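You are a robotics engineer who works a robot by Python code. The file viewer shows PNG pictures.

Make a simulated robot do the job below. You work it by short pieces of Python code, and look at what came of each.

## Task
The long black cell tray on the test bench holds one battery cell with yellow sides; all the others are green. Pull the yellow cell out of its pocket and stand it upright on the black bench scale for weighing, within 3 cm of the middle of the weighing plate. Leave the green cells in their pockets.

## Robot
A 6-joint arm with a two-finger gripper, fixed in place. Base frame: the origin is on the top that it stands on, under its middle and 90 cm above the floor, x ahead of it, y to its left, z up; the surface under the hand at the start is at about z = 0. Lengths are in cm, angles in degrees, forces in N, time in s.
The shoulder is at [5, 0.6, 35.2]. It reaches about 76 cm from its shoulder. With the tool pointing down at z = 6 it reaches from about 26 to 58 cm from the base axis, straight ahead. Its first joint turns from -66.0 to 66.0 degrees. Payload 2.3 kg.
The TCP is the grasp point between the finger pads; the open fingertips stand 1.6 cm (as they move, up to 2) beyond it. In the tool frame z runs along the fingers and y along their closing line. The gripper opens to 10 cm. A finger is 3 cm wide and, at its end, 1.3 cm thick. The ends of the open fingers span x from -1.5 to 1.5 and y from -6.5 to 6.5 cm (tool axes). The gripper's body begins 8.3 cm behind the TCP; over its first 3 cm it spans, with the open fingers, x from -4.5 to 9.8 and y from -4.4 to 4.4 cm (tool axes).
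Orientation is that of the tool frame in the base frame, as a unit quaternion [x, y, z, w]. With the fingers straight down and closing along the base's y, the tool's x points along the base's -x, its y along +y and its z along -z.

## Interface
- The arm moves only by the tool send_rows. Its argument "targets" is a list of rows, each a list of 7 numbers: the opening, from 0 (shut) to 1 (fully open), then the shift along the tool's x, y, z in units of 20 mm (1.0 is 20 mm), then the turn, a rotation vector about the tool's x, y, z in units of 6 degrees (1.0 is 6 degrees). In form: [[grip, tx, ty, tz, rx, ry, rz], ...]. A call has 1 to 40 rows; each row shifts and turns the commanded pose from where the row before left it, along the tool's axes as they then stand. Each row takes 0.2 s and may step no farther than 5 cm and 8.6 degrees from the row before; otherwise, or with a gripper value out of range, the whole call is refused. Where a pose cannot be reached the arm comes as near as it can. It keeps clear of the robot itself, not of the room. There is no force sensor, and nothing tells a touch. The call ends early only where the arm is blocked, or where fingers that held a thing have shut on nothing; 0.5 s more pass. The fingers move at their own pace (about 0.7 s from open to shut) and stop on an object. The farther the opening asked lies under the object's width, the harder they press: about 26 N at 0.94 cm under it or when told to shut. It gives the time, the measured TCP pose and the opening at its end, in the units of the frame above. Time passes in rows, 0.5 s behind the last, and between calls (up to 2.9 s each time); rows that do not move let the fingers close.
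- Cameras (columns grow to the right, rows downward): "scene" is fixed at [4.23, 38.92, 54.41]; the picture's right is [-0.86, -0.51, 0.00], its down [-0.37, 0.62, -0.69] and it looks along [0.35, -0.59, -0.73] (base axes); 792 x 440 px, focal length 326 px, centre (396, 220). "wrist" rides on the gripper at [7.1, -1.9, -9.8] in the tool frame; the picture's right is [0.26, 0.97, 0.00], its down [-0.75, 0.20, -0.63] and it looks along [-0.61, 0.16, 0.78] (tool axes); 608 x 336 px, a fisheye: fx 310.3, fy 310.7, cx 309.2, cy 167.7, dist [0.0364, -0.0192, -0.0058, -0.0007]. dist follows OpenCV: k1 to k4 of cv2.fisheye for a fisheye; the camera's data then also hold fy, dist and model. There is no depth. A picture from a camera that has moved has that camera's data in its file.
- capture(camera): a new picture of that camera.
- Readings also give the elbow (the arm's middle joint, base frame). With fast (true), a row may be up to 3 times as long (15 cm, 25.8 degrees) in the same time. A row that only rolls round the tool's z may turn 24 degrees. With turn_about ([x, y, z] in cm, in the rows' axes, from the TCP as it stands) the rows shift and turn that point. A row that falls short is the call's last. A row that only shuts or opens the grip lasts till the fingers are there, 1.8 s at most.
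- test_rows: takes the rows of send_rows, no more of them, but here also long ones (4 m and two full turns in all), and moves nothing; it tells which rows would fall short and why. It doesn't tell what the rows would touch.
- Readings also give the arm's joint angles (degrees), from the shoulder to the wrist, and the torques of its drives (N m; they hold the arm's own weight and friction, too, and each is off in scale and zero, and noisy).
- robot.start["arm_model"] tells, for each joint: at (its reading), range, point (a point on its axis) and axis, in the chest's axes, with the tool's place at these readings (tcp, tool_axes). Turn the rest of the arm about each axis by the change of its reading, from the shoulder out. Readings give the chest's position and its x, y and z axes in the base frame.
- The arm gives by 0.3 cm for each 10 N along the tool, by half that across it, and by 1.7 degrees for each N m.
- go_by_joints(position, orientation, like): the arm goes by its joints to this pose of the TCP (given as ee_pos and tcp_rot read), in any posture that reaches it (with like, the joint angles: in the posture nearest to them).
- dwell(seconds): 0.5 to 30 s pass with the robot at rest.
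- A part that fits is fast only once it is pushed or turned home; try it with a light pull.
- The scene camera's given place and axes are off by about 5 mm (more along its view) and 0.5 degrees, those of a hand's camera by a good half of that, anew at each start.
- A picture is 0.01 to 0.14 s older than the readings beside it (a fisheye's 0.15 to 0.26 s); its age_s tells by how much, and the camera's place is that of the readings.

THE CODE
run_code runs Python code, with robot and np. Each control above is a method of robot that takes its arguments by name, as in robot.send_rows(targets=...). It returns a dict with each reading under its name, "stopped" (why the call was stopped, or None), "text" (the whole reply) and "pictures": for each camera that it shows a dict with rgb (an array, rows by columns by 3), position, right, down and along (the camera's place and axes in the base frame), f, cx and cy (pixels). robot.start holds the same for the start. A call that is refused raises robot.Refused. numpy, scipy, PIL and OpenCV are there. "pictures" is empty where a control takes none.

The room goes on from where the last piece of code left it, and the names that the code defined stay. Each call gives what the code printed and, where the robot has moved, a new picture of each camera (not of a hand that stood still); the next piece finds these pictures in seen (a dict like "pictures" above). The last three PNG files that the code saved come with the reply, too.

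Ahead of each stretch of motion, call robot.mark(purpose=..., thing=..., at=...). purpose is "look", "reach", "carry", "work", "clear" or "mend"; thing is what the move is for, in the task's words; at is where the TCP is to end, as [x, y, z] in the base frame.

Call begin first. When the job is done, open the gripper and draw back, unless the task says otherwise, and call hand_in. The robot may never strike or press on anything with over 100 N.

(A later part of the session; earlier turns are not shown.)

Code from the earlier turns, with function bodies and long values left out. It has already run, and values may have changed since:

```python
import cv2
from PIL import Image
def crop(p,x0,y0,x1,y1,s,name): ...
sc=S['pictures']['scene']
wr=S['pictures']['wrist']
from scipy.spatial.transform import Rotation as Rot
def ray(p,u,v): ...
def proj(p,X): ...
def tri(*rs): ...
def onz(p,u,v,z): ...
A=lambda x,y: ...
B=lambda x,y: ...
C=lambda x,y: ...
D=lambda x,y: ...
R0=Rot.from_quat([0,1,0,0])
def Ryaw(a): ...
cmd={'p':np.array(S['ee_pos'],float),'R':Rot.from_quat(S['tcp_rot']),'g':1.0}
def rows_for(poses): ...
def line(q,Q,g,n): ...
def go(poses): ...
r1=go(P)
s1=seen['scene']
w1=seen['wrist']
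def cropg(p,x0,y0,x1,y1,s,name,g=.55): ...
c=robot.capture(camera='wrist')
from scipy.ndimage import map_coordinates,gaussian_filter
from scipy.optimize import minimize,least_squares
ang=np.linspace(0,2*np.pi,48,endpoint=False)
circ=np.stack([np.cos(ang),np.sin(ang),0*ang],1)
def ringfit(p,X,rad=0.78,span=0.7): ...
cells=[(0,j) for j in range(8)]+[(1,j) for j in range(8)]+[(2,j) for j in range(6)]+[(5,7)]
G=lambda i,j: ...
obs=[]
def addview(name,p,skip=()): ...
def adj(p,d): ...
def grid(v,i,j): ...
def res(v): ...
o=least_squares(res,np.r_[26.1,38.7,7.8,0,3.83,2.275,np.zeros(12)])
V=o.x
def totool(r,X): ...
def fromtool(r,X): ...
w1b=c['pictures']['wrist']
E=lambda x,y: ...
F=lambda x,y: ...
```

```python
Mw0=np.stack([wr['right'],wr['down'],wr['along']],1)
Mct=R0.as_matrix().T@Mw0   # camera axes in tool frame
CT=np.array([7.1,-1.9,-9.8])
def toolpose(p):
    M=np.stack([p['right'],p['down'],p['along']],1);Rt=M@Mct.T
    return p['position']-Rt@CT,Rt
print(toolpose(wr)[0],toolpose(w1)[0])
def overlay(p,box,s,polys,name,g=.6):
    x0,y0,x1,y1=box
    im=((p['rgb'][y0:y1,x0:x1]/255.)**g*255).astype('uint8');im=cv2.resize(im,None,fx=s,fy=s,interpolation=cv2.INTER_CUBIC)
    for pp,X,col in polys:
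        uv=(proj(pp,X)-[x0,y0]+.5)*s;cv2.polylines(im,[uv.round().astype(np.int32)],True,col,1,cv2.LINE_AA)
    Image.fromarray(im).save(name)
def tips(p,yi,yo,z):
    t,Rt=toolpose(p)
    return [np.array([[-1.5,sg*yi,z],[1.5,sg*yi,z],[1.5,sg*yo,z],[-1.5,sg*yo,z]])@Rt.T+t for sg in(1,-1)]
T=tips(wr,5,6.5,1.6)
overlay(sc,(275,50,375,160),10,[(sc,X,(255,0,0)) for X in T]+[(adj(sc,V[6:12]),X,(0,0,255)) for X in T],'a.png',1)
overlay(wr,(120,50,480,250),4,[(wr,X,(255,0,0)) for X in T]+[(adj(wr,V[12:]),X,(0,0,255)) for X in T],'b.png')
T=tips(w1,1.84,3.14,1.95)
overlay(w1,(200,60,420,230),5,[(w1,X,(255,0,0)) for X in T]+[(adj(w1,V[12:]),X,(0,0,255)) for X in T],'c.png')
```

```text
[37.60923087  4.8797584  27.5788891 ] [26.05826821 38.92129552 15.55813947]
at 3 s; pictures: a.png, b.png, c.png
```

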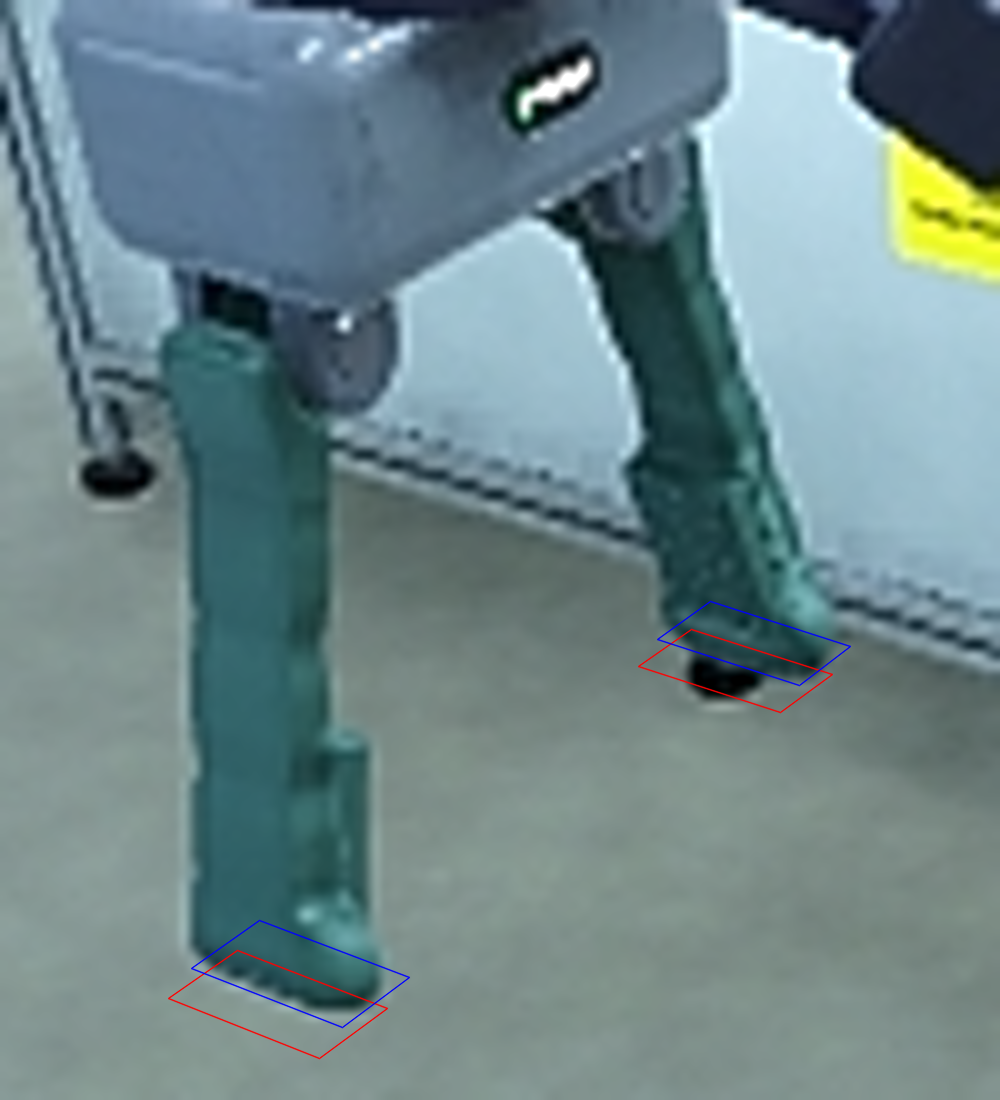

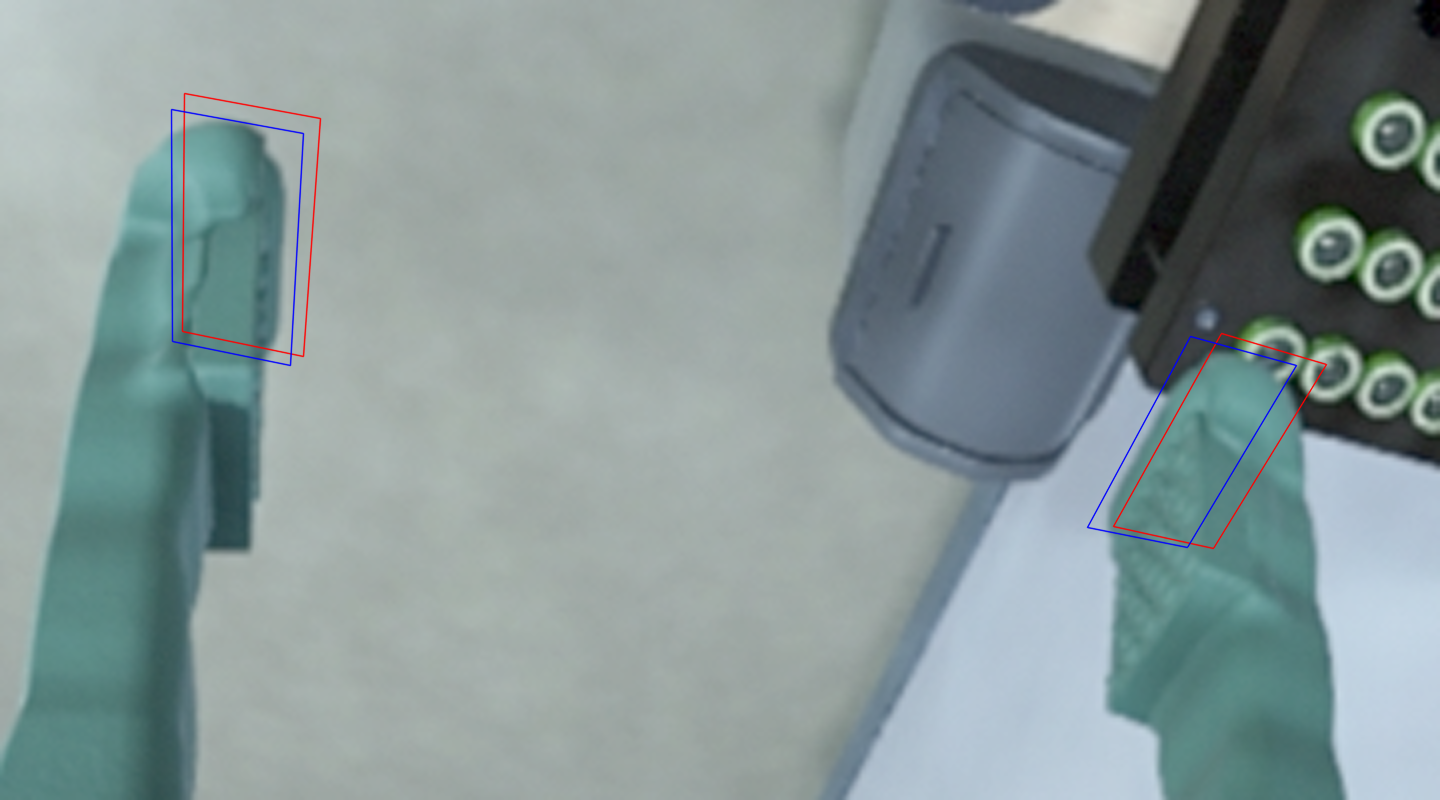

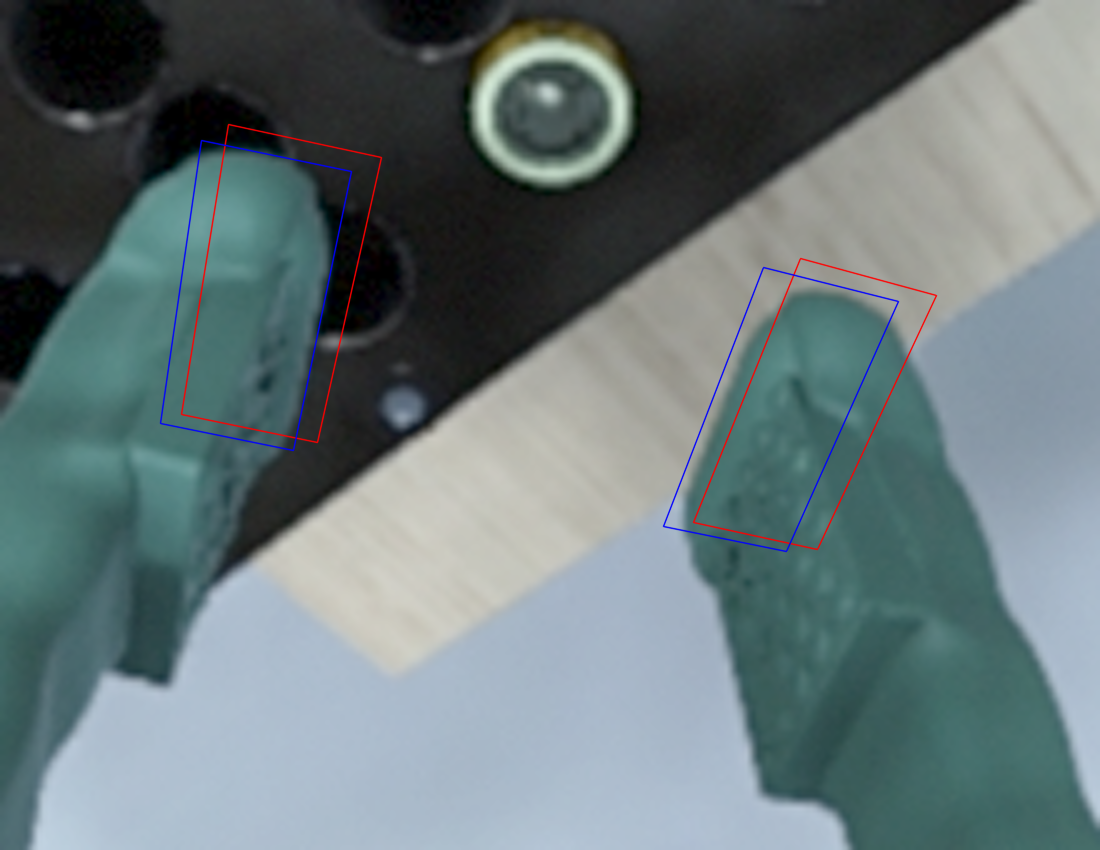

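```python
wa=adj(w1,V[12:])
for ij,e in {(5,6):(432,168),(6,7):(799,113),(4,5):(86,241)}.items():
    X=grid(V,*ij);o_,d=ray(wa,*E(*e));t=((X-o_)[:2]@d[:2])/(d[:2]@d[:2]);print(ij,X.round(2),(o_+t*d).round(2))
pl=[]
for z,col in((7.2,(255,0,0)),):
    for i in range(3,8):
        for j in range(3,8):
            X=grid(V,i,j);X[2]=z;pl.append((wa,X+1.0*circ,col))
pl.append((wa,grid(V,5,7)+.92*circ,(0,0,255)))
overlay(w1,(160,0,440,130),5,pl,'a.png',.45)
```

```text
(5, 6) [25.88 36.97  7.79] [25.88 36.97  7.19]
(6, 7) [22.01 39.24  7.79] [22.03 39.24  7.24]
(4, 5) [29.75 34.7   7.79] [29.75 34.69  7.25]
at 3 s; pictures: a.png
```

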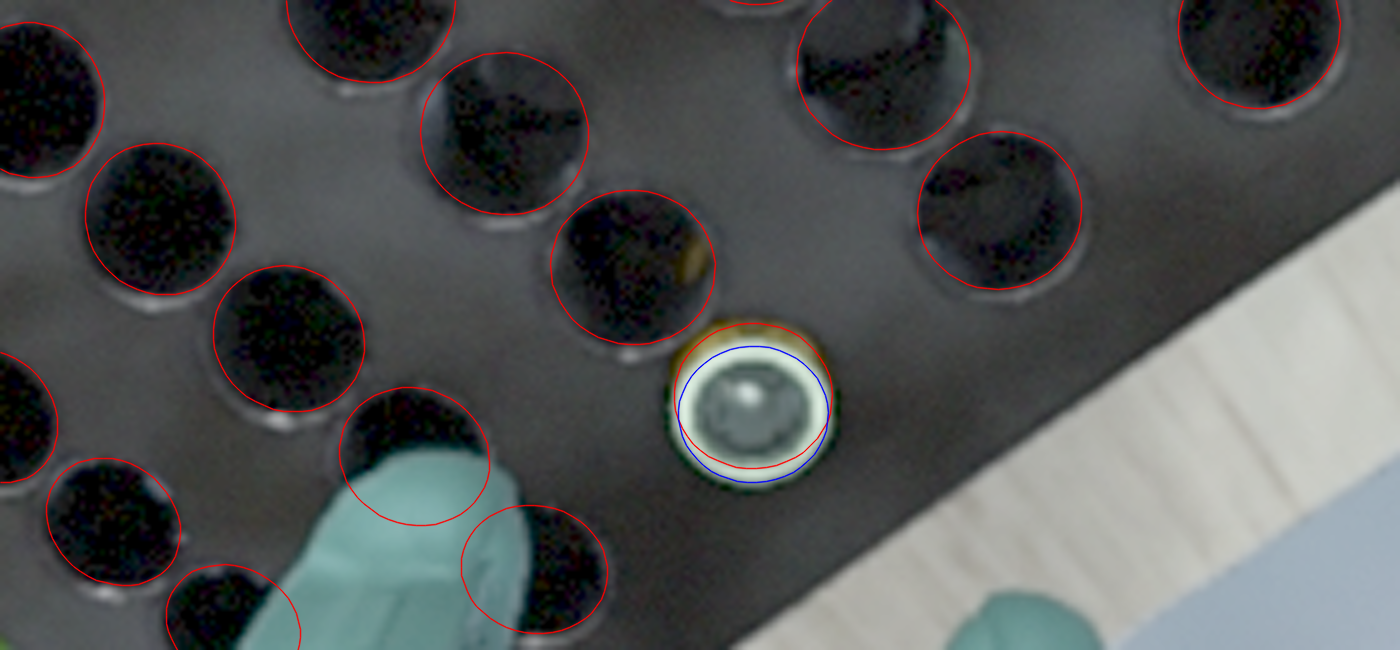

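```python
robot.mark(purpose="reach",thing="yellow cell",at=[25.9,39.05,9.15])
r2=go(line([25.9,39.04,9.7],Ryaw(35),0.36,7))
```

```text
clock: 5.0
ee_pos: [25.84, 39.22, 9.96]
tcp_rot: [-0.3, 0.954, 0.001, 0.002]
width: 3.68
joint angles: [-56.6, 55.7, 0.0, 90.1, 0.0, 34.0, 21.7]
joint torques: [-1.89, -10.51, 0.13, -1.32, 0.03, -0.29, 0.04]
elbow: [17.14, 25.82, 49.7]
joints allow a turn about the tool's z of: [150.0, -190.0]
chest position: [0.0, 0.05, 35.2]
chest axes: [[1.0, 0.0, 0.0], [0.0, 1.0, 0.0], [0.0, 0.0, 1.0]]
stopped None cmd [25.9  39.04  9.7 ]
at 5 s; pictures: scene, wrist
```

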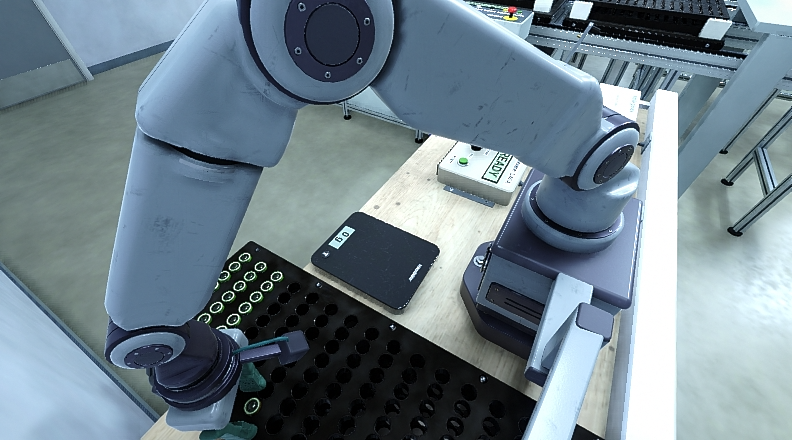

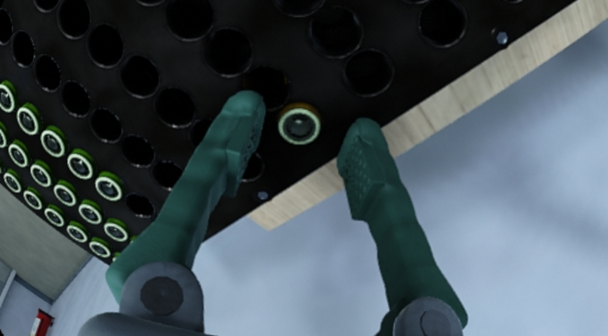

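```python
s2=seen['scene'];w2=seen['wrist']
print(toolpose(w2)[0],toolpose(w2)[1].round(4))
wa=adj(w2,V[12:])
print(ringfit(wa,grid(V,5,7),span=.3))
for ij in [(2,1),(2,2),(2,3),(2,4),(2,5),(1,2),(1,3),(1,4),(1,5),(0,3),(0,4),(0,5),(5,7)]:
    uv,x,q=ringfit(wa,grid(V,*ij),span=.3);obs.append(('w',w2,ij,uv));print(ij,(x[:2]-grid(V,*ij)[:2]).round(2),x[2].round(2))
o=least_squares(res,V);V=o.x
print(V.round(3));print(np.sqrt(np.diag(np.linalg.inv(o.jac.T@o.jac))).round(3));print(np.std(o.fun[:-12])*.3)
t,Rt=toolpose(w2);print('cell top in tool',Rt.T@(grid(V,5,7)-t))
T=tips(w2,1.84,3.14,1.95)
wa=adj(w2,V[12:]);sa=adj(s2,V[6:12])
overlay(w2,(200,60,420,230),5,[(wa,X,(0,0,255)) for X in T]+[(wa,grid(V,5,7)+1.05*circ,(255,0,0))],'a.png')
overlay(s2,(205,350,295,440),10,[(sa,X,(0,0,255)) for X in T]+[(sa,grid(V,5,7)+1.05*circ,(255,0,0))],'b.png')
```

```text
[25.81623761 39.17949975  9.87168404] [[-0.82   -0.5723  0.0022]
 [-0.5724  0.8199  0.0039]
 [-0.004   0.0019 -1.    ]]
(array([298.71500553, 126.97388707]), array([25.867819  , 38.92858452,  0.84386012]), np.float64(10.511426587335928))
(2, 1) [-0.04 -0.47] 0.81
(2, 2) [ 0.01 -0.49] 0.84
(2, 3) [ 0.01 -0.48] 0.84
(2, 4) [ 0.02 -0.46] 0.85
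(2, 5) [ 0.08 -0.43] 0.84
(1, 2) [ 0.04 -0.52] 0.84
(1, 3) [ 0.07 -0.5 ] 0.84
(1, 4) [ 0.07 -0.48] 0.84
(1, 5) [ 0.09 -0.46] 0.83
(0, 3) [ 0.08 -0.52] 0.84
(0, 4) [ 0.1 -0.5] 0.84
(0, 5) [ 0.11 -0.46] 0.83
(5, 7) [-0.02 -0.31] 0.84
[24.567 38.784  7.987  0.089  3.77   2.217  0.366  0.618  0.237 -0.351
  0.26  -0.409  1.259 -0.274 -0.578  1.79  -0.31   0.171]
[0.095 0.106 0.202 0.12  0.006 0.004 0.15  0.201 0.184 0.164 0.155 0.157
 0.104 0.127 0.166 0.055 0.082 0.092]
1.0211471943002142
cell top in tool [1.25816349 0.38717533 1.88049071]
at 5 s; pictures: a.png, b.png
```

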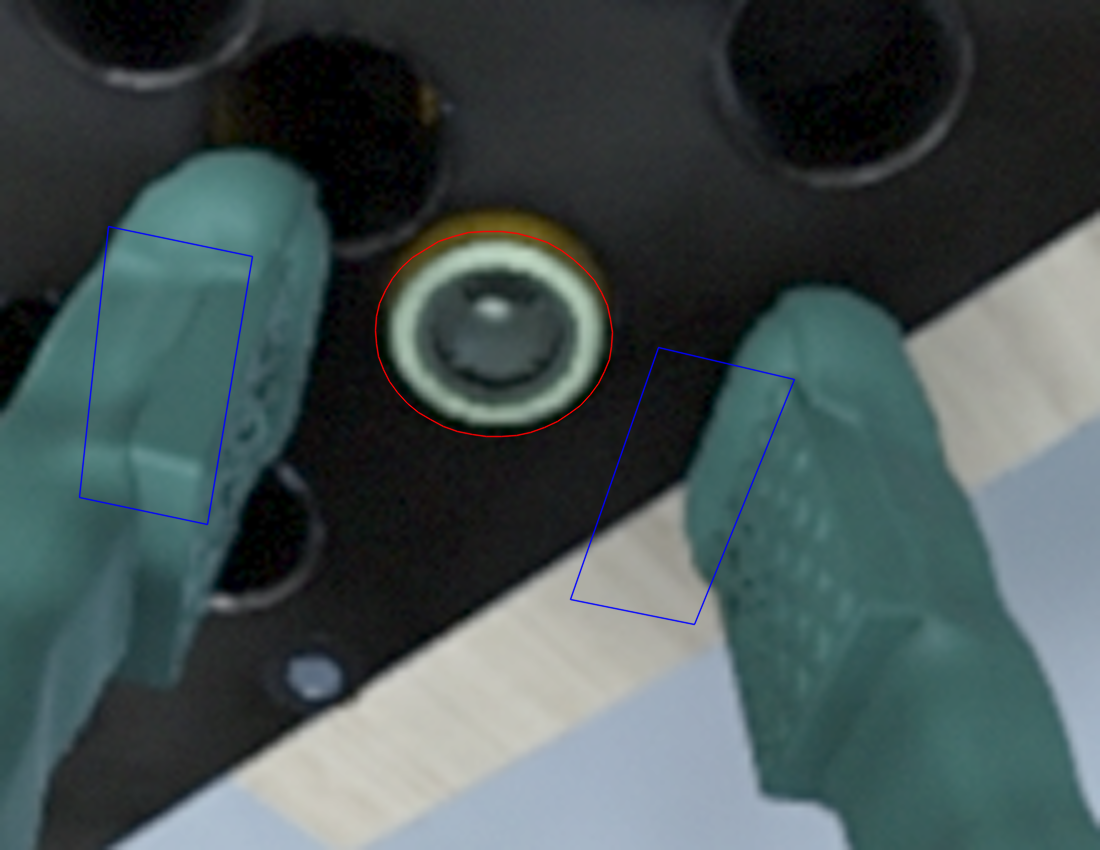

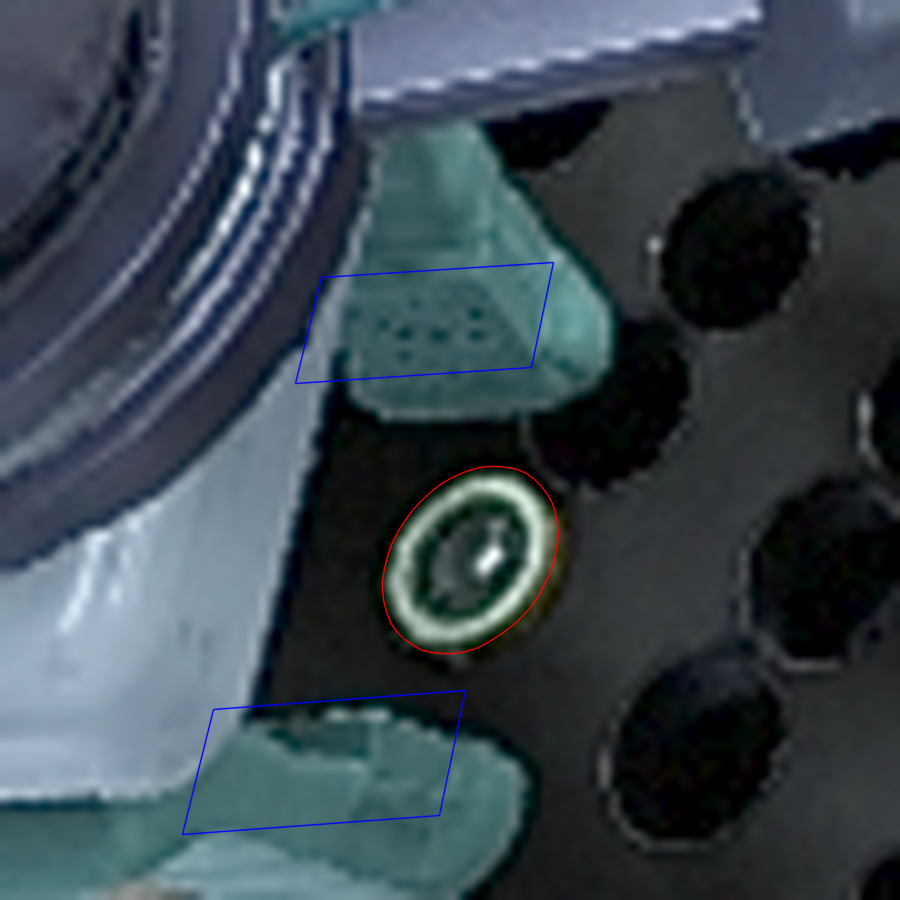

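```python
obs2=[x for x in obs if x[1] is w2];obs=[x for x in obs if x[1] is not w2]
o=least_squares(res,np.r_[26.1,38.7,7.8,0,3.83,2.275,np.zeros(12)]);V=o.x
for ij in [(0,0),(1,0),(2,0),(2,2),(5,7)]:
    print(ij,[ringfit(p,G(*ij),span=.3)[0].round(2) for p in (sc,s1,s2)])
w2b=robot.capture(camera='wrist')['pictures']['wrist']
wa=adj(w2,V[12:]);print(ringfit(adj(w2b,V[12:]),grid(V,5,7),span=.4),w2b['position'],w2['position'])
def moved(p,d):
    # rigid shift d[:3] and rotation d[3:] (deg, base axes) about the TCP
    t,_=toolpose(p);Rr=Rot.from_rotvec(np.radians(d[3:])).as_matrix();q=dict(p)
    q['position']=t+d[:3]+Rr@(p['position']-t)
    for k in('right','down','along'):q[k]=Rr@p[k]
    return q
f=lambda d:np.r_[np.concatenate([(proj(adj(moved(w2,d),V[12:]),grid(V,*ij))[0]-uv)/.3 for _,_,ij,uv in obs2]),d[3:]/.5]
o2=least_squares(f,np.zeros(6));print(o2.x.round(2),np.std(o2.fun)*.3)
w2m=moved(w2,o2.x);t,Rt=toolpose(w2m);print('tcp',t,'cell top in tool',Rt.T@(grid(V,5,7)-t))
T=tips(w2m,1.84,3.14,1.95)
wa=adj(w2m,V[12:]);sa=adj(s2,V[6:12])
overlay(w2,(200,60,420,230),5,[(wa,X,(0,0,255)) for X in T]+[(wa,grid(V,5,7)+1.0*circ,(255,0,0))],'a.png')
overlay(s2,(205,350,295,440),10,[(sa,X,(0,0,255)) for X in T]+[(sa,grid(V,5,7)+1.0*circ,(255,0,0))],'b.png')
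T=tips(w1,1.84,3.14,1.95)
overlay(s1,(190,340,290,440),10,[(sa,X,(0,0,255)) for X in T]+[(sa,grid(V,5,7)+1.0*circ,(255,0,0))],'c.png')
```

```text
(0, 0) [array([244.13, 256.7 ]), array([244.13, 256.71]), array([244.13, 256.71])]
(1, 0) [array([259.93, 265.95]), array([259.93, 265.95]), array([259.94, 265.95])]
(2, 0) [array([276.  , 275.82]), array([276.  , 275.83]), array([276.  , 275.82])]
(2, 2) [array([255.33, 296.28]), array([255.32, 296.27]), array([255.32, 296.27])]
(5, 7) [array([251.45, 405.22]), array([251.44, 405.22]), array([251.46, 405.24])]
(array([298.72027375, 126.97381006]), array([25.86763443, 38.92873789,  0.84330251]), np.float64(10.961727298877946)) [21.06 33.52 19.64] [21.06 33.52 19.64]
[ 0.07  0.38 -0.15 -0.17 -0.05  0.32] 0.12705247030653558
tcp [25.88950437 39.55906849  9.72621188] cell top in tool [ 0.19778538 -0.26039356  1.9402173 ]
at 5 s; pictures: a.png, b.png, c.png
```

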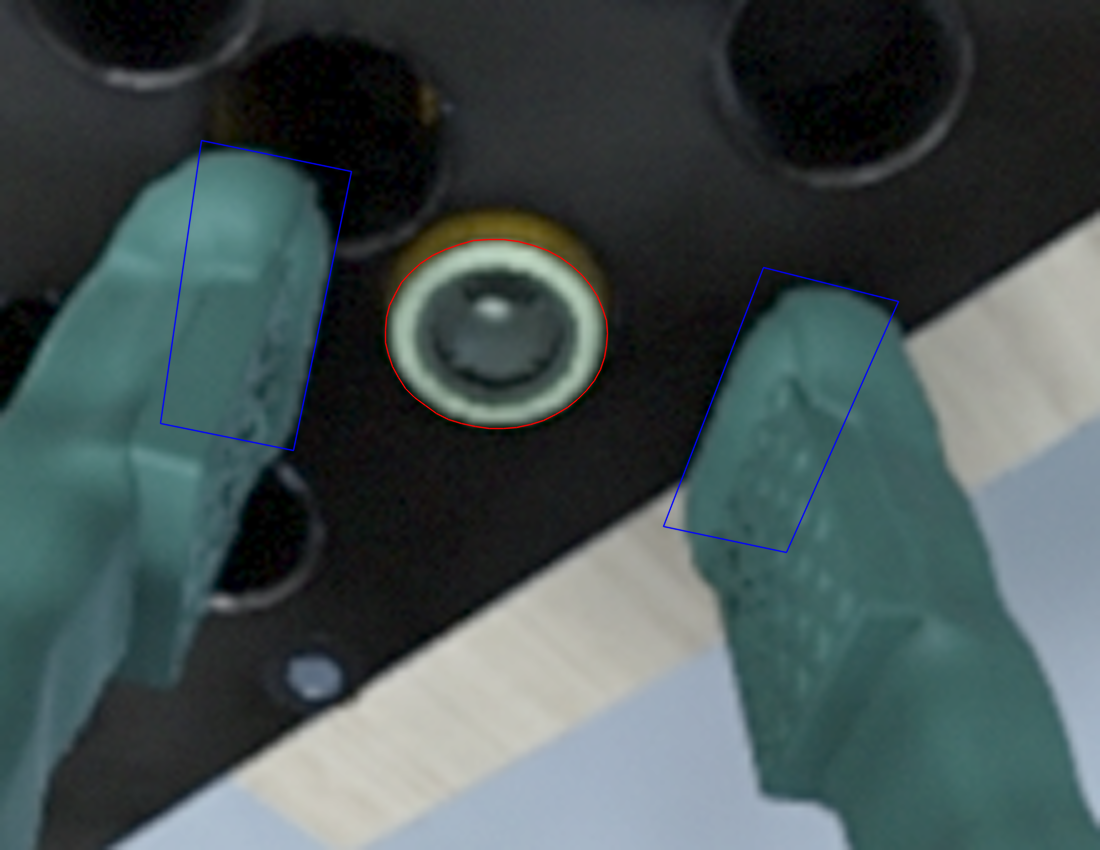

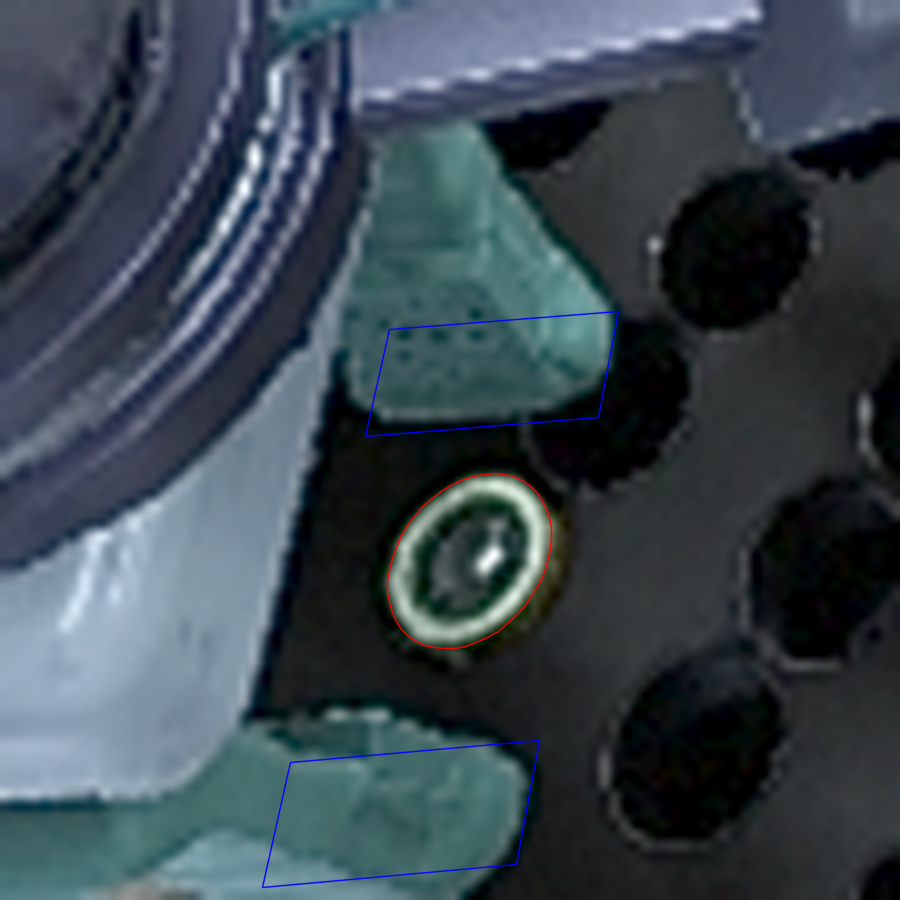

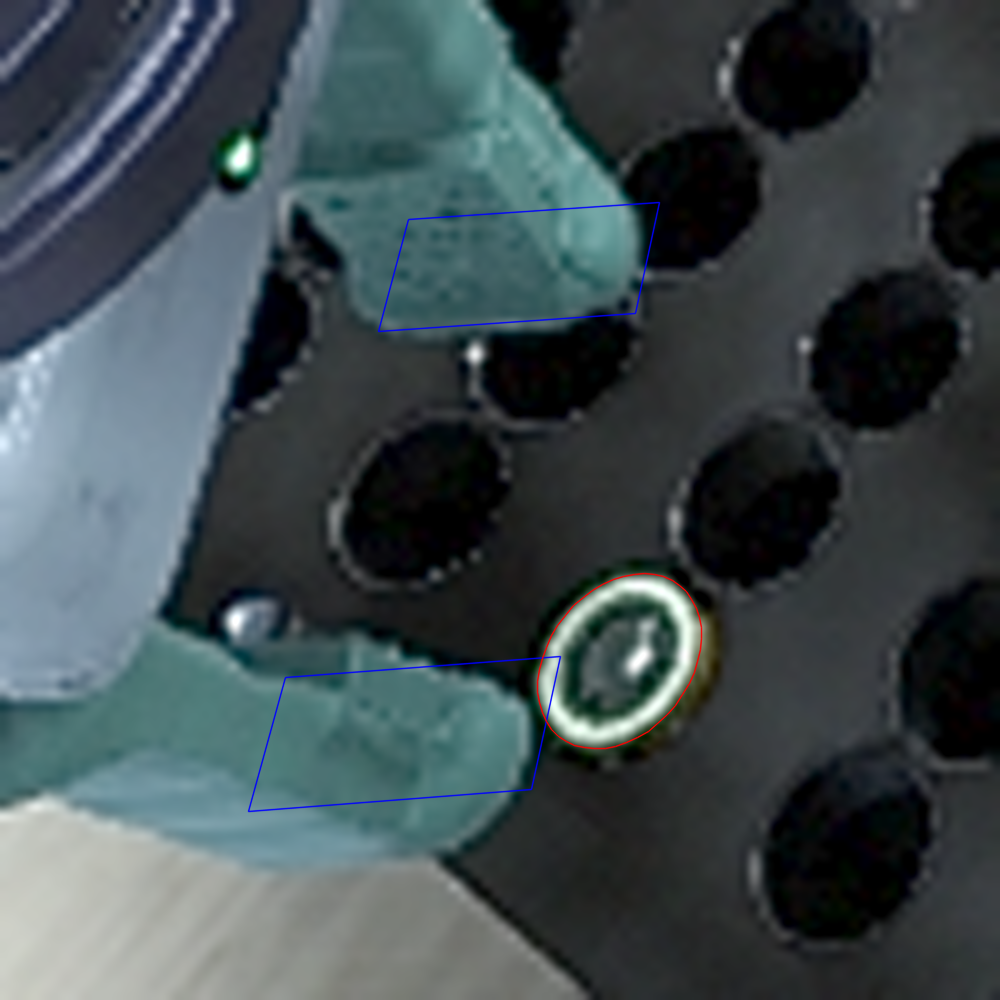

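```python
tgt=cmd['p']+cmd['R'].apply([0.12,-0.18,0.56])
robot.mark(purpose="reach",thing="yellow cell",at=[float(x) for x in tgt])
r3=go(line(tgt,Ryaw(35),0.30,3))
def solve(w,d0):
    wa=adj(moved(w,d0),V[12:]);ob=[]
    for ij in [(2,2),(2,3),(2,4),(2,5),(1,2),(1,3),(1,4),(1,5),(0,3),(0,4),(0,5),(5,7)]:
        uv,x,q=ringfit(wa,grid(V,*ij),span=.4);ob.append((ij,uv))
    f=lambda d:np.r_[np.concatenate([(proj(adj(moved(w,d),V[12:]),grid(V,*ij))[0]-uv)/.3 for ij,uv in ob]),d[3:]/.5]
    o=least_squares(f,d0);wm=moved(w,o.x);t,Rt=toolpose(wm)
    print(o.x.round(2),round(np.std(o.fun)*.3,2),'reported',toolpose(w)[0].round(2),'tcp',t.round(2),'cell top in tool',(Rt.T@(grid(V,5,7)-t)).round(2));return wm
w3=robot.capture(camera='wrist')['pictures']['wrist'];s3=robot.capture(camera='scene')['pictures']['scene']
solve(w2,o2.x);w3m=solve(w3,o2.x)
cropg(w3,200,60,420,230,5,'a.png');cropg(s3,205,350,295,440,10,'b.png')
```

```text
clock: 5.9
ee_pos: [25.95, 39.04, 9.94]
tcp_rot: [-0.3, 0.954, 0.0, 0.002]
width: 3.01
joint angles: [-56.4, 55.7, 0.0, 90.1, 0.0, 34.0, 21.6]
joint torques: [-1.21, -4.91, 0.15, -0.07, -0.18, -0.55, 0.04]
elbow: [16.92, 25.64, 49.98]
joints allow a turn about the tool's z of: [150.0, -190.0]
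chest position: [0.0, 0.05, 35.2]
chest axes: [[1.0, 0.0, 0.0001], [0.0, 1.0, 0.0002], [-0.0001, -0.0002, 1.0]]
stopped None cmd [25.90494551 38.82372346  9.14      ]
[ 0.08  0.38 -0.16 -0.11 -0.1   0.31] 0.1 reported [25.82 39.18  9.87] tcp [25.9  39.56  9.72] cell top in tool [ 0.21 -0.26  1.93]
[ 0.03  0.25 -0.19 -0.1  -0.    0.41] 0.09 reported [25.95 39.25  9.88] tcp [25.98 39.5   9.69] cell top in tool [ 0.23 -0.16  1.9 ]
at 6 s; pictures: scene, wrist, a.png, b.png
```

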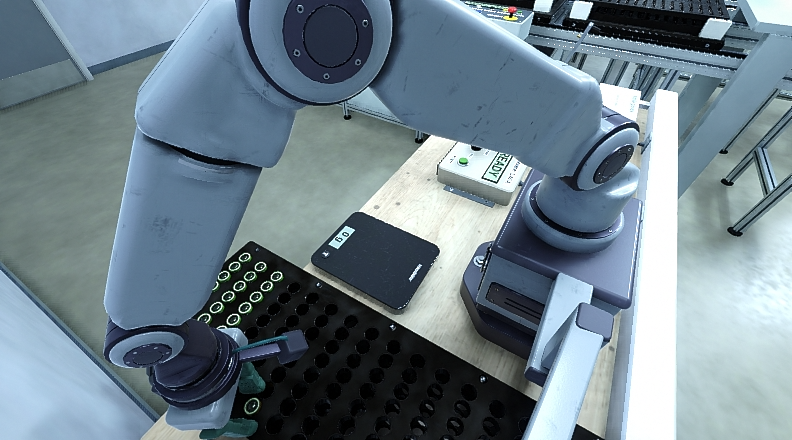

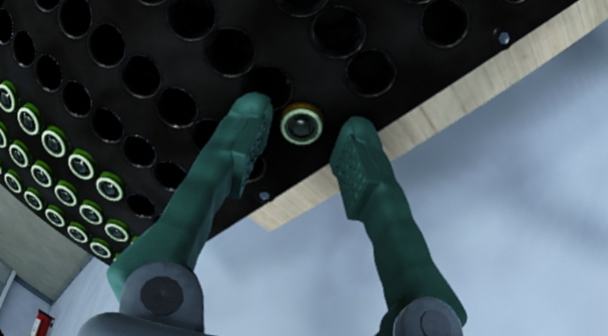

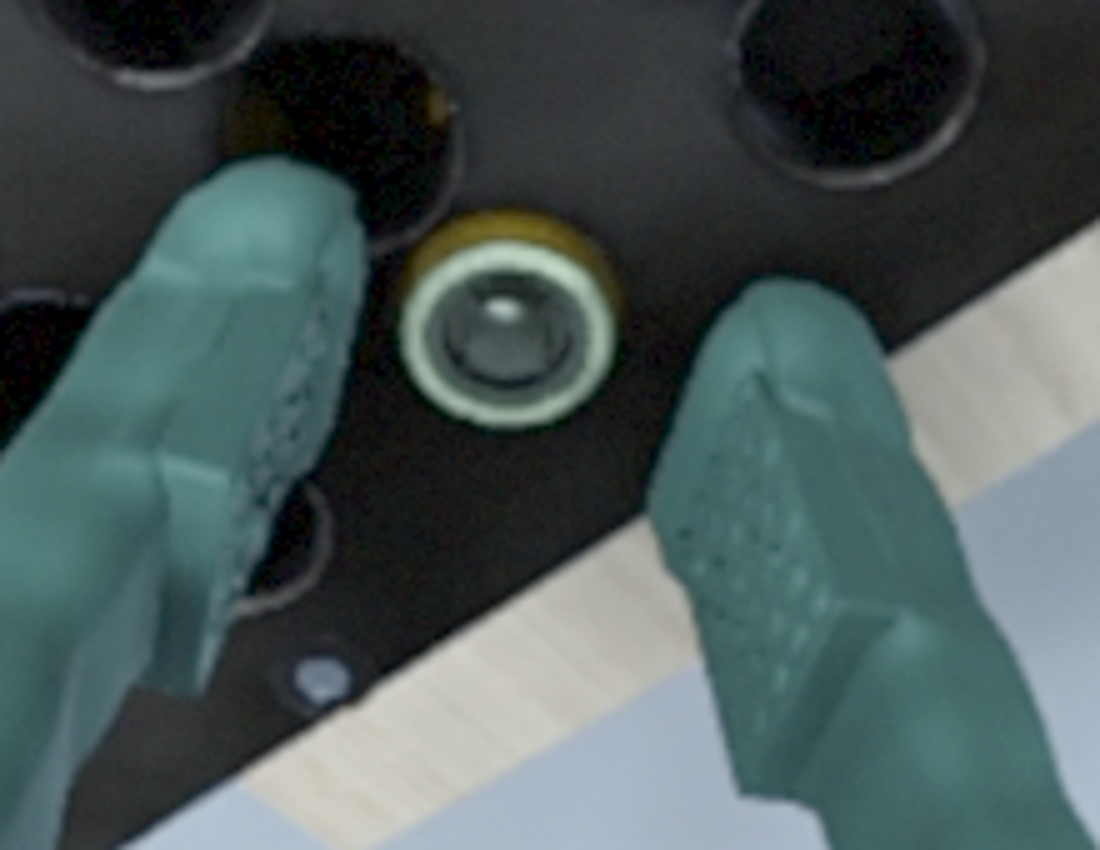

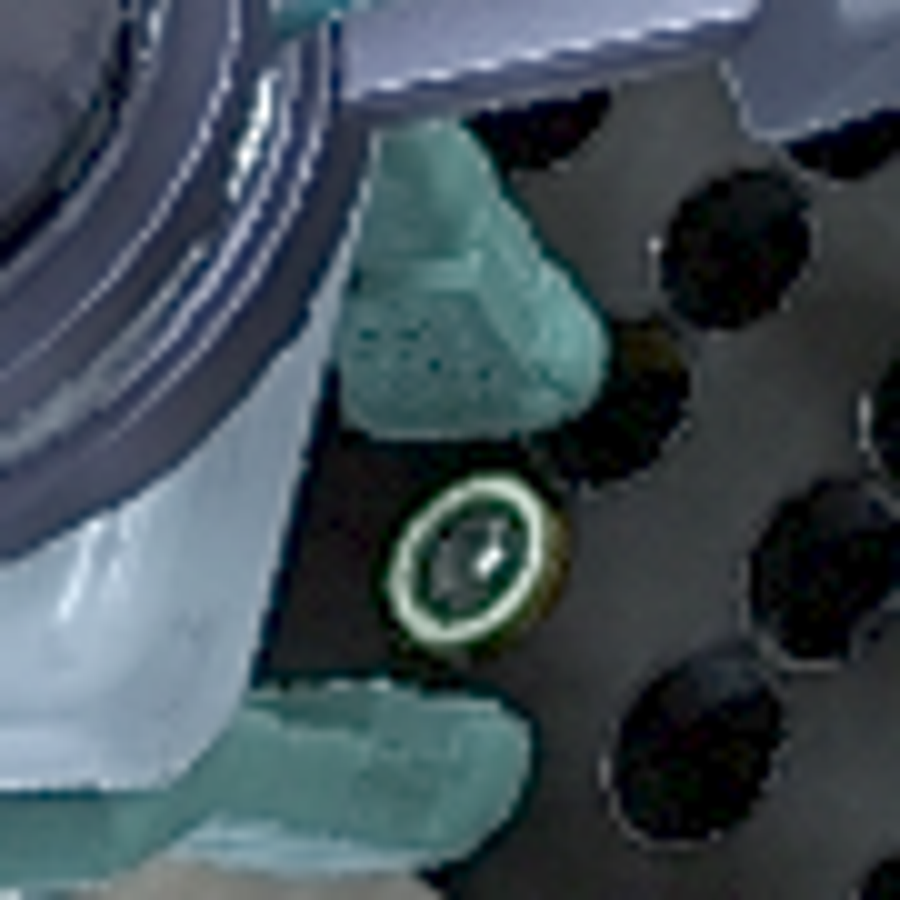

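```python
pg=np.array([25.9,38.85,9.83])
robot.mark(purpose="reach",thing="yellow cell",at=[float(x) for x in pg])
r4=go([(pg,Ryaw(35),0.30),(pg,Ryaw(35),0.0)])
w4=robot.capture(camera='wrist')['pictures']['wrist'];s4=robot.capture(camera='scene')['pictures']['scene']
w4m=solve(w4,o2.x)
cropg(w4,200,60,420,230,5,'a.png');cropg(s4,205,350,295,440,10,'b.png')
```

```text
clock: 6.8
ee_pos: [25.84, 39.11, 9.87]
tcp_rot: [-0.3, 0.954, 0.001, 0.002]
width: 0.0
joint angles: [-56.5, 55.4, 0.0, 90.5, -0.1, 33.8, 21.6]
joint torques: [-1.5, -12.21, 0.13, -1.24, 0.07, 0.04, -0.05]
elbow: [16.87, 25.57, 49.71]
joints allow a turn about the tool's z of: [150.0, -190.0]
chest position: [0.0, 0.05, 35.2]
chest axes: [[1.0, 0.0, 0.0], [0.0, 1.0, 0.0], [0.0, 0.0, 1.0]]
stopped None cmd [25.9  38.85  9.83]
[ 0.09  0.34 -0.16  0.18  0.21 -0.05] 0.36 reported [25.99 39.14  9.96] tcp [26.08 39.48  9.8 ] cell top in tool [ 0.31 -0.1   2.01]
at 7 s; pictures: scene, wrist, a.png, b.png
```

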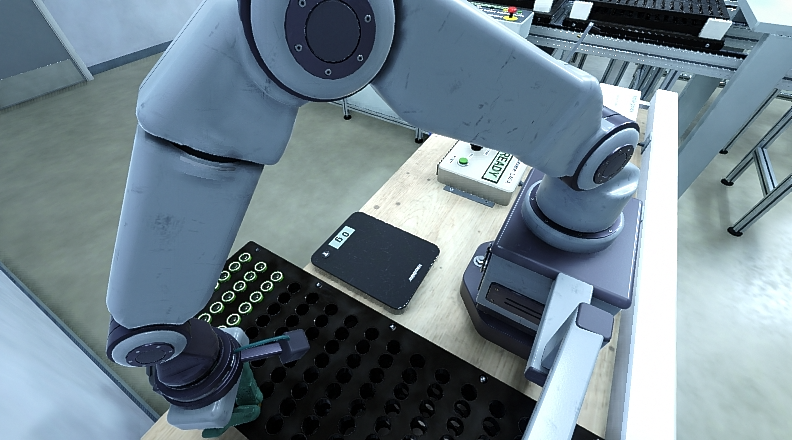

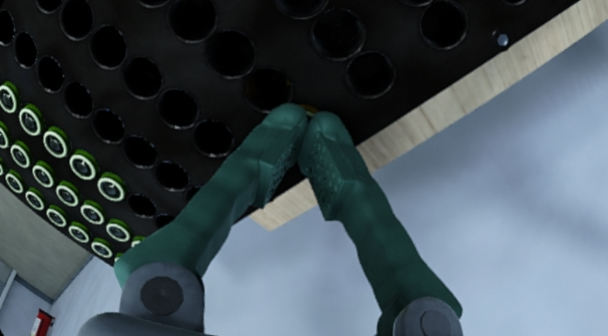

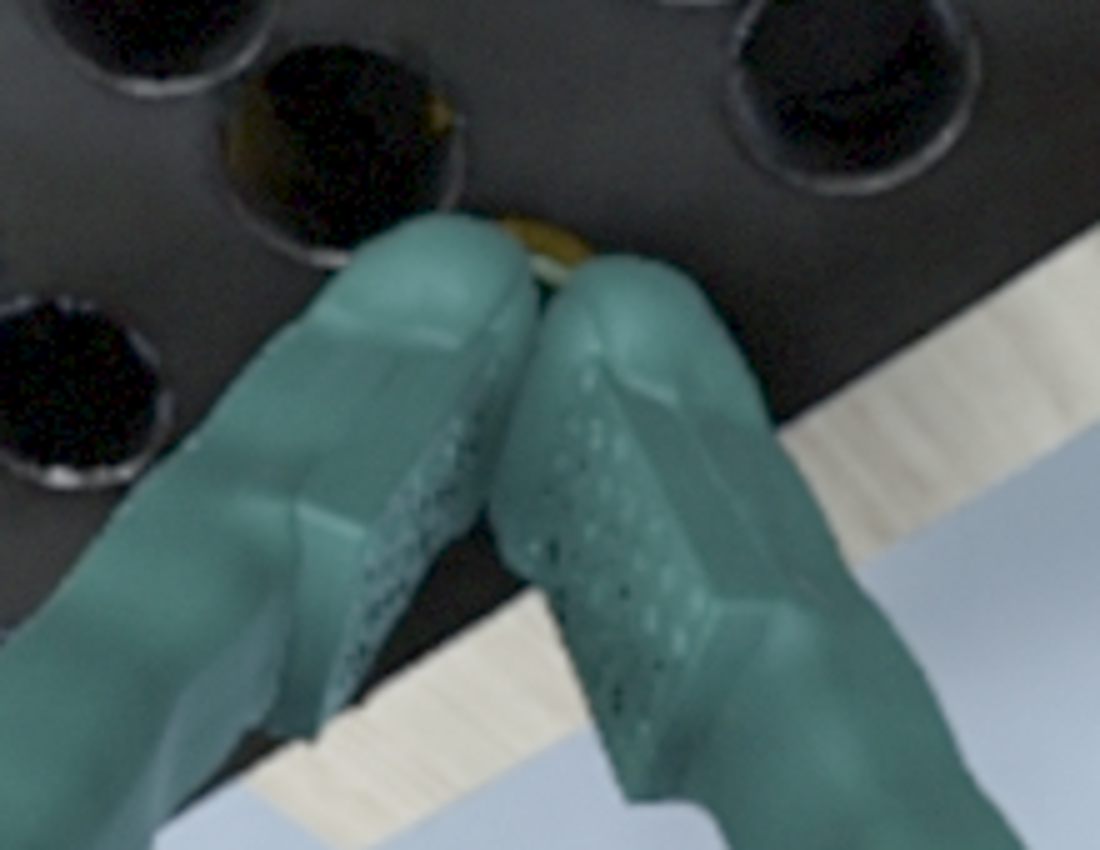

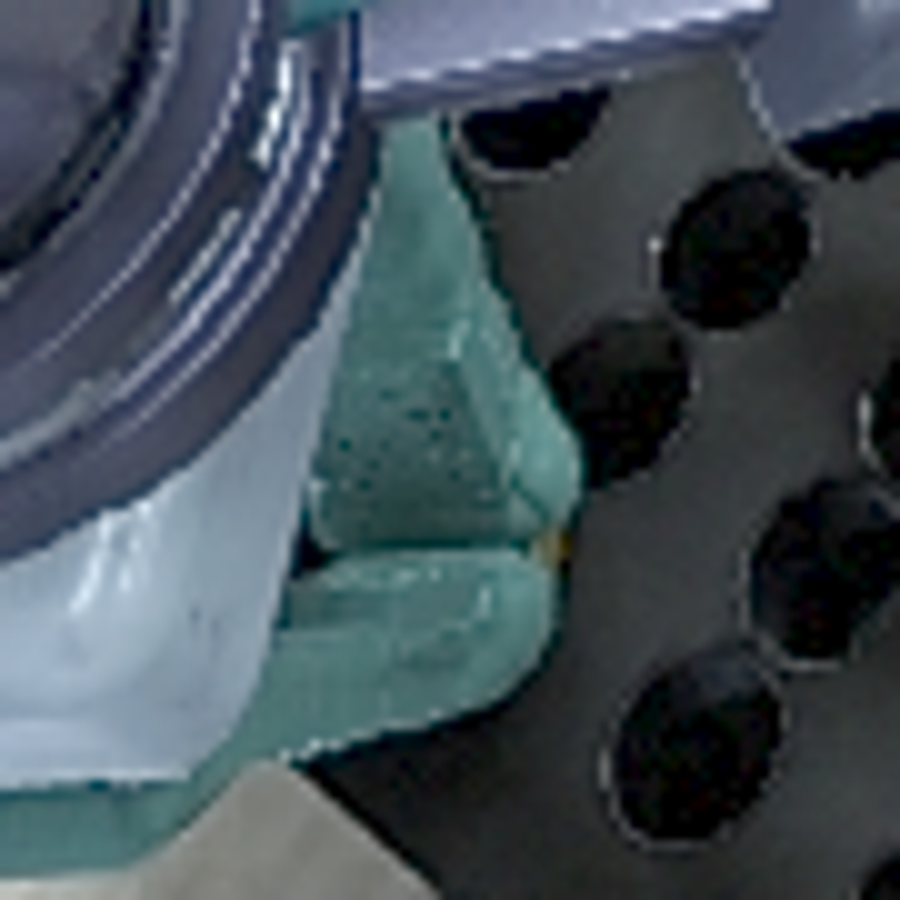

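```python
Ew=lambda x,y:(200+x/5-.5,60+y/5-.5)
Fs=lambda x,y:(205+x/10-.5,350+y/10-.5)
def rt(pm,p,uv):
    t,Rt=toolpose(pm);o_,d=ray(p,*uv);return Rt.T@(o_-t),Rt.T@d
def yat(r,z): o_,d=r;return (o_+d*(z-o_[2])/d[2]).round(3)
def edge(p,pm,x,z,y0,y1):
    # greenness profile along tool y
    t,Rt=toolpose(pm);ys=np.linspace(y0,y1,200);acc=0
    for xx in np.linspace(x-.3,x+.3,13):
        uv=proj(p,np.stack([xx+0*ys,ys,z+0*ys],1)@Rt.T+t)
        acc=acc+map_coordinates(p['rgb'][...,1].astype(float),[uv[:,1],uv[:,0]],order=1)/13
    return ys,acc
import matplotlib
```

```text
Traceback (most recent call last):
  File "code16", line 14, in <module>
    import matplotlib
ModuleNotFoundError: No module named 'matplotlib'
at 7 s; pictures: none, as the robot has not moved
```

```python
for nm,w,s,h in (('2',w2m,s2,1.84),('3',w3m,s3,1.5)):
    wa=adj(w,V[12:]);sa=adj(s,V[6:12])
    for z in (1.0,1.4,1.8,2.2):
        out=[]
        for p in (wa,sa):
            e=[]
            for sg in(-1,1):
                ys,a=edge(p,w,0.0 if sg<0 else 0.9,z,sg*(h-.15),sg*(h+.6));d=np.gradient(gaussian_filter(a,8));e.append(ys[np.argmax(d)])
            out.append((np.round(e,2),'mid',round(np.mean(e),3),'gap',round(e[1]-e[0],3)))
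        print(nm,z,*out)
wa=adj(w4m,V[12:]);sa=adj(s4,V[6:12])
for z in (.6,1.0,1.4,1.8,2.2):
    out=[]
    for p in (wa,sa):
        ys,a=edge(p,w4m,0,z,-.6,.6);out.append(ys[np.argmin(gaussian_filter(a,4))].round(3))
    print('4',z,out, yat(rt(w4m,wa,Ew(543,315)),z),yat(rt(w4m,wa,Ew(490,500)),z),yat(rt(w4m,sa,Fs(525,548)),z),yat(rt(w4m,sa,Fs(335,558)),z))
```

```text
2 1.0 (array([-1.86,  1.74]), 'mid', np.float64(-0.06), 'gap', np.float64(3.591)) (array([-1.72,  1.98]), 'mid', np.float64(0.13), 'gap', np.float64(3.7))
2 1.4 (array([-1.86,  1.77]), 'mid', np.float64(-0.041), 'gap', np.float64(3.629)) (array([-1.77,  1.9 ]), 'mid', np.float64(0.066), 'gap', np.float64(3.67))
2 1.8 (array([-1.86,  1.92]), 'mid', np.float64(0.03), 'gap', np.float64(3.779)) (array([-1.88,  1.82]), 'mid', np.float64(-0.03), 'gap', np.float64(3.697))
2 2.2 (array([-1.87,  2.11]), 'mid', np.float64(0.122), 'gap', np.float64(3.979)) (array([-2.  ,  1.96]), 'mid', np.float64(-0.017), 'gap', np.float64(3.957))
3 1.0 (array([-1.54,  1.39]), 'mid', np.float64(-0.073), 'gap', np.float64(2.93)) (array([-1.38,  1.65]), 'mid', np.float64(0.136), 'gap', np.float64(3.032))
3 1.4 (array([-1.53,  1.46]), 'mid', np.float64(-0.04), 'gap', np.float64(2.99)) (array([-1.44,  1.56]), 'mid', np.float64(0.064), 'gap', np.float64(3.002))
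3 1.8 (array([-1.53,  1.59]), 'mid', np.float64(0.032), 'gap', np.float64(3.118)) (array([-1.55,  1.48]), 'mid', np.float64(-0.036), 'gap', np.float64(3.028))
3 2.2 (array([-1.52,  1.75]), 'mid', np.float64(0.117), 'gap', np.float64(3.273)) (array([-1.66,  1.4 ]), 'mid', np.float64(-0.126), 'gap', np.float64(3.058))
4 0.6 [np.float64(-0.19), np.float64(0.045)] [ 1.294 -0.107  0.6  ] [-0.603 -0.086  0.6  ] [1.505 0.212 0.6  ] [-0.814  0.164  0.6  ]
4 1.0 [np.float64(-0.118), np.float64(-0.057)] [ 1.065 -0.048  1.   ] [-0.903 -0.025  1.   ] [1.361 0.102 1.   ] [-0.978  0.054  1.   ]
4 1.4 [np.float64(-0.045), np.float64(-0.16)] [0.836 0.012 1.4  ] [-1.203  0.035  1.4  ] [ 1.216 -0.008  1.4  ] [-1.143 -0.056  1.4  ]
4 1.8 [np.float64(0.039), np.float64(-0.262)] [0.608 0.072 1.8  ] [-1.504  0.096  1.8  ] [ 1.072 -0.118  1.8  ] [-1.308 -0.167  1.8  ]
4 2.2 [np.float64(0.106), np.float64(-0.371)] [0.379 0.131 2.2  ] [-1.804  0.156  2.2  ] [ 0.928 -0.227  2.2  ] [-1.473 -0.277  2.2  ]
at 7 s; pictures: none, as the robot has not moved
```

```python
pg2=np.array([25.76,38.76,9.45])
robot.mark(purpose="mend",thing="yellow cell",at=[float(x) for x in pg2])
Q=Ryaw(35)
r5=go([(pg,Q,0.28),((pg+pg2)/2*[0,0,1]+pg2*[1,1,0],Q,0.28),(pg2,Q,0.28),(pg2,Q,0.24),(pg2,Q,0.205),(pg2,Q,0.17),(pg2,Q,0.135)])
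w5=robot.capture(camera='wrist')['pictures']['wrist'];s5=robot.capture(camera='scene')['pictures']['scene']
w5m=solve(w5,o2.x)
cropg(w5,240,70,370,190,8,'a.png');cropg(s5,205,350,295,440,10,'b.png')
```

```text
clock: 9.3
ee_pos: [25.9, 38.85, 9.89]
tcp_rot: [-0.3, 0.954, 0.001, 0.001]
width: 1.17
joint angles: [-56.4, 55.4, 0.0, 90.8, 0.0, 33.7, 21.5]
joint torques: [-1.83, -8.08, 0.19, -0.31, 0.03, 0.02, 0.05]
elbow: [17.11, 25.56, 50.12]
joints allow a turn about the tool's z of: [150.0, -190.0]
chest position: [0.0, 0.05, 35.2]
chest axes: [[1.0, 0.0, 0.0001], [0.0, 1.0, 0.0001], [-0.0001, -0.0001, 1.0]]
stopped None cmd [25.76 38.76  9.45]
[-0.03  0.19 -0.24 -0.19 -0.01  0.34] 0.1 reported [25.92 39.1   9.87] tcp [25.88 39.28  9.63] cell top in tool [ 0.03 -0.04  1.85]
at 9 s; pictures: scene, wrist, a.png, b.png
```

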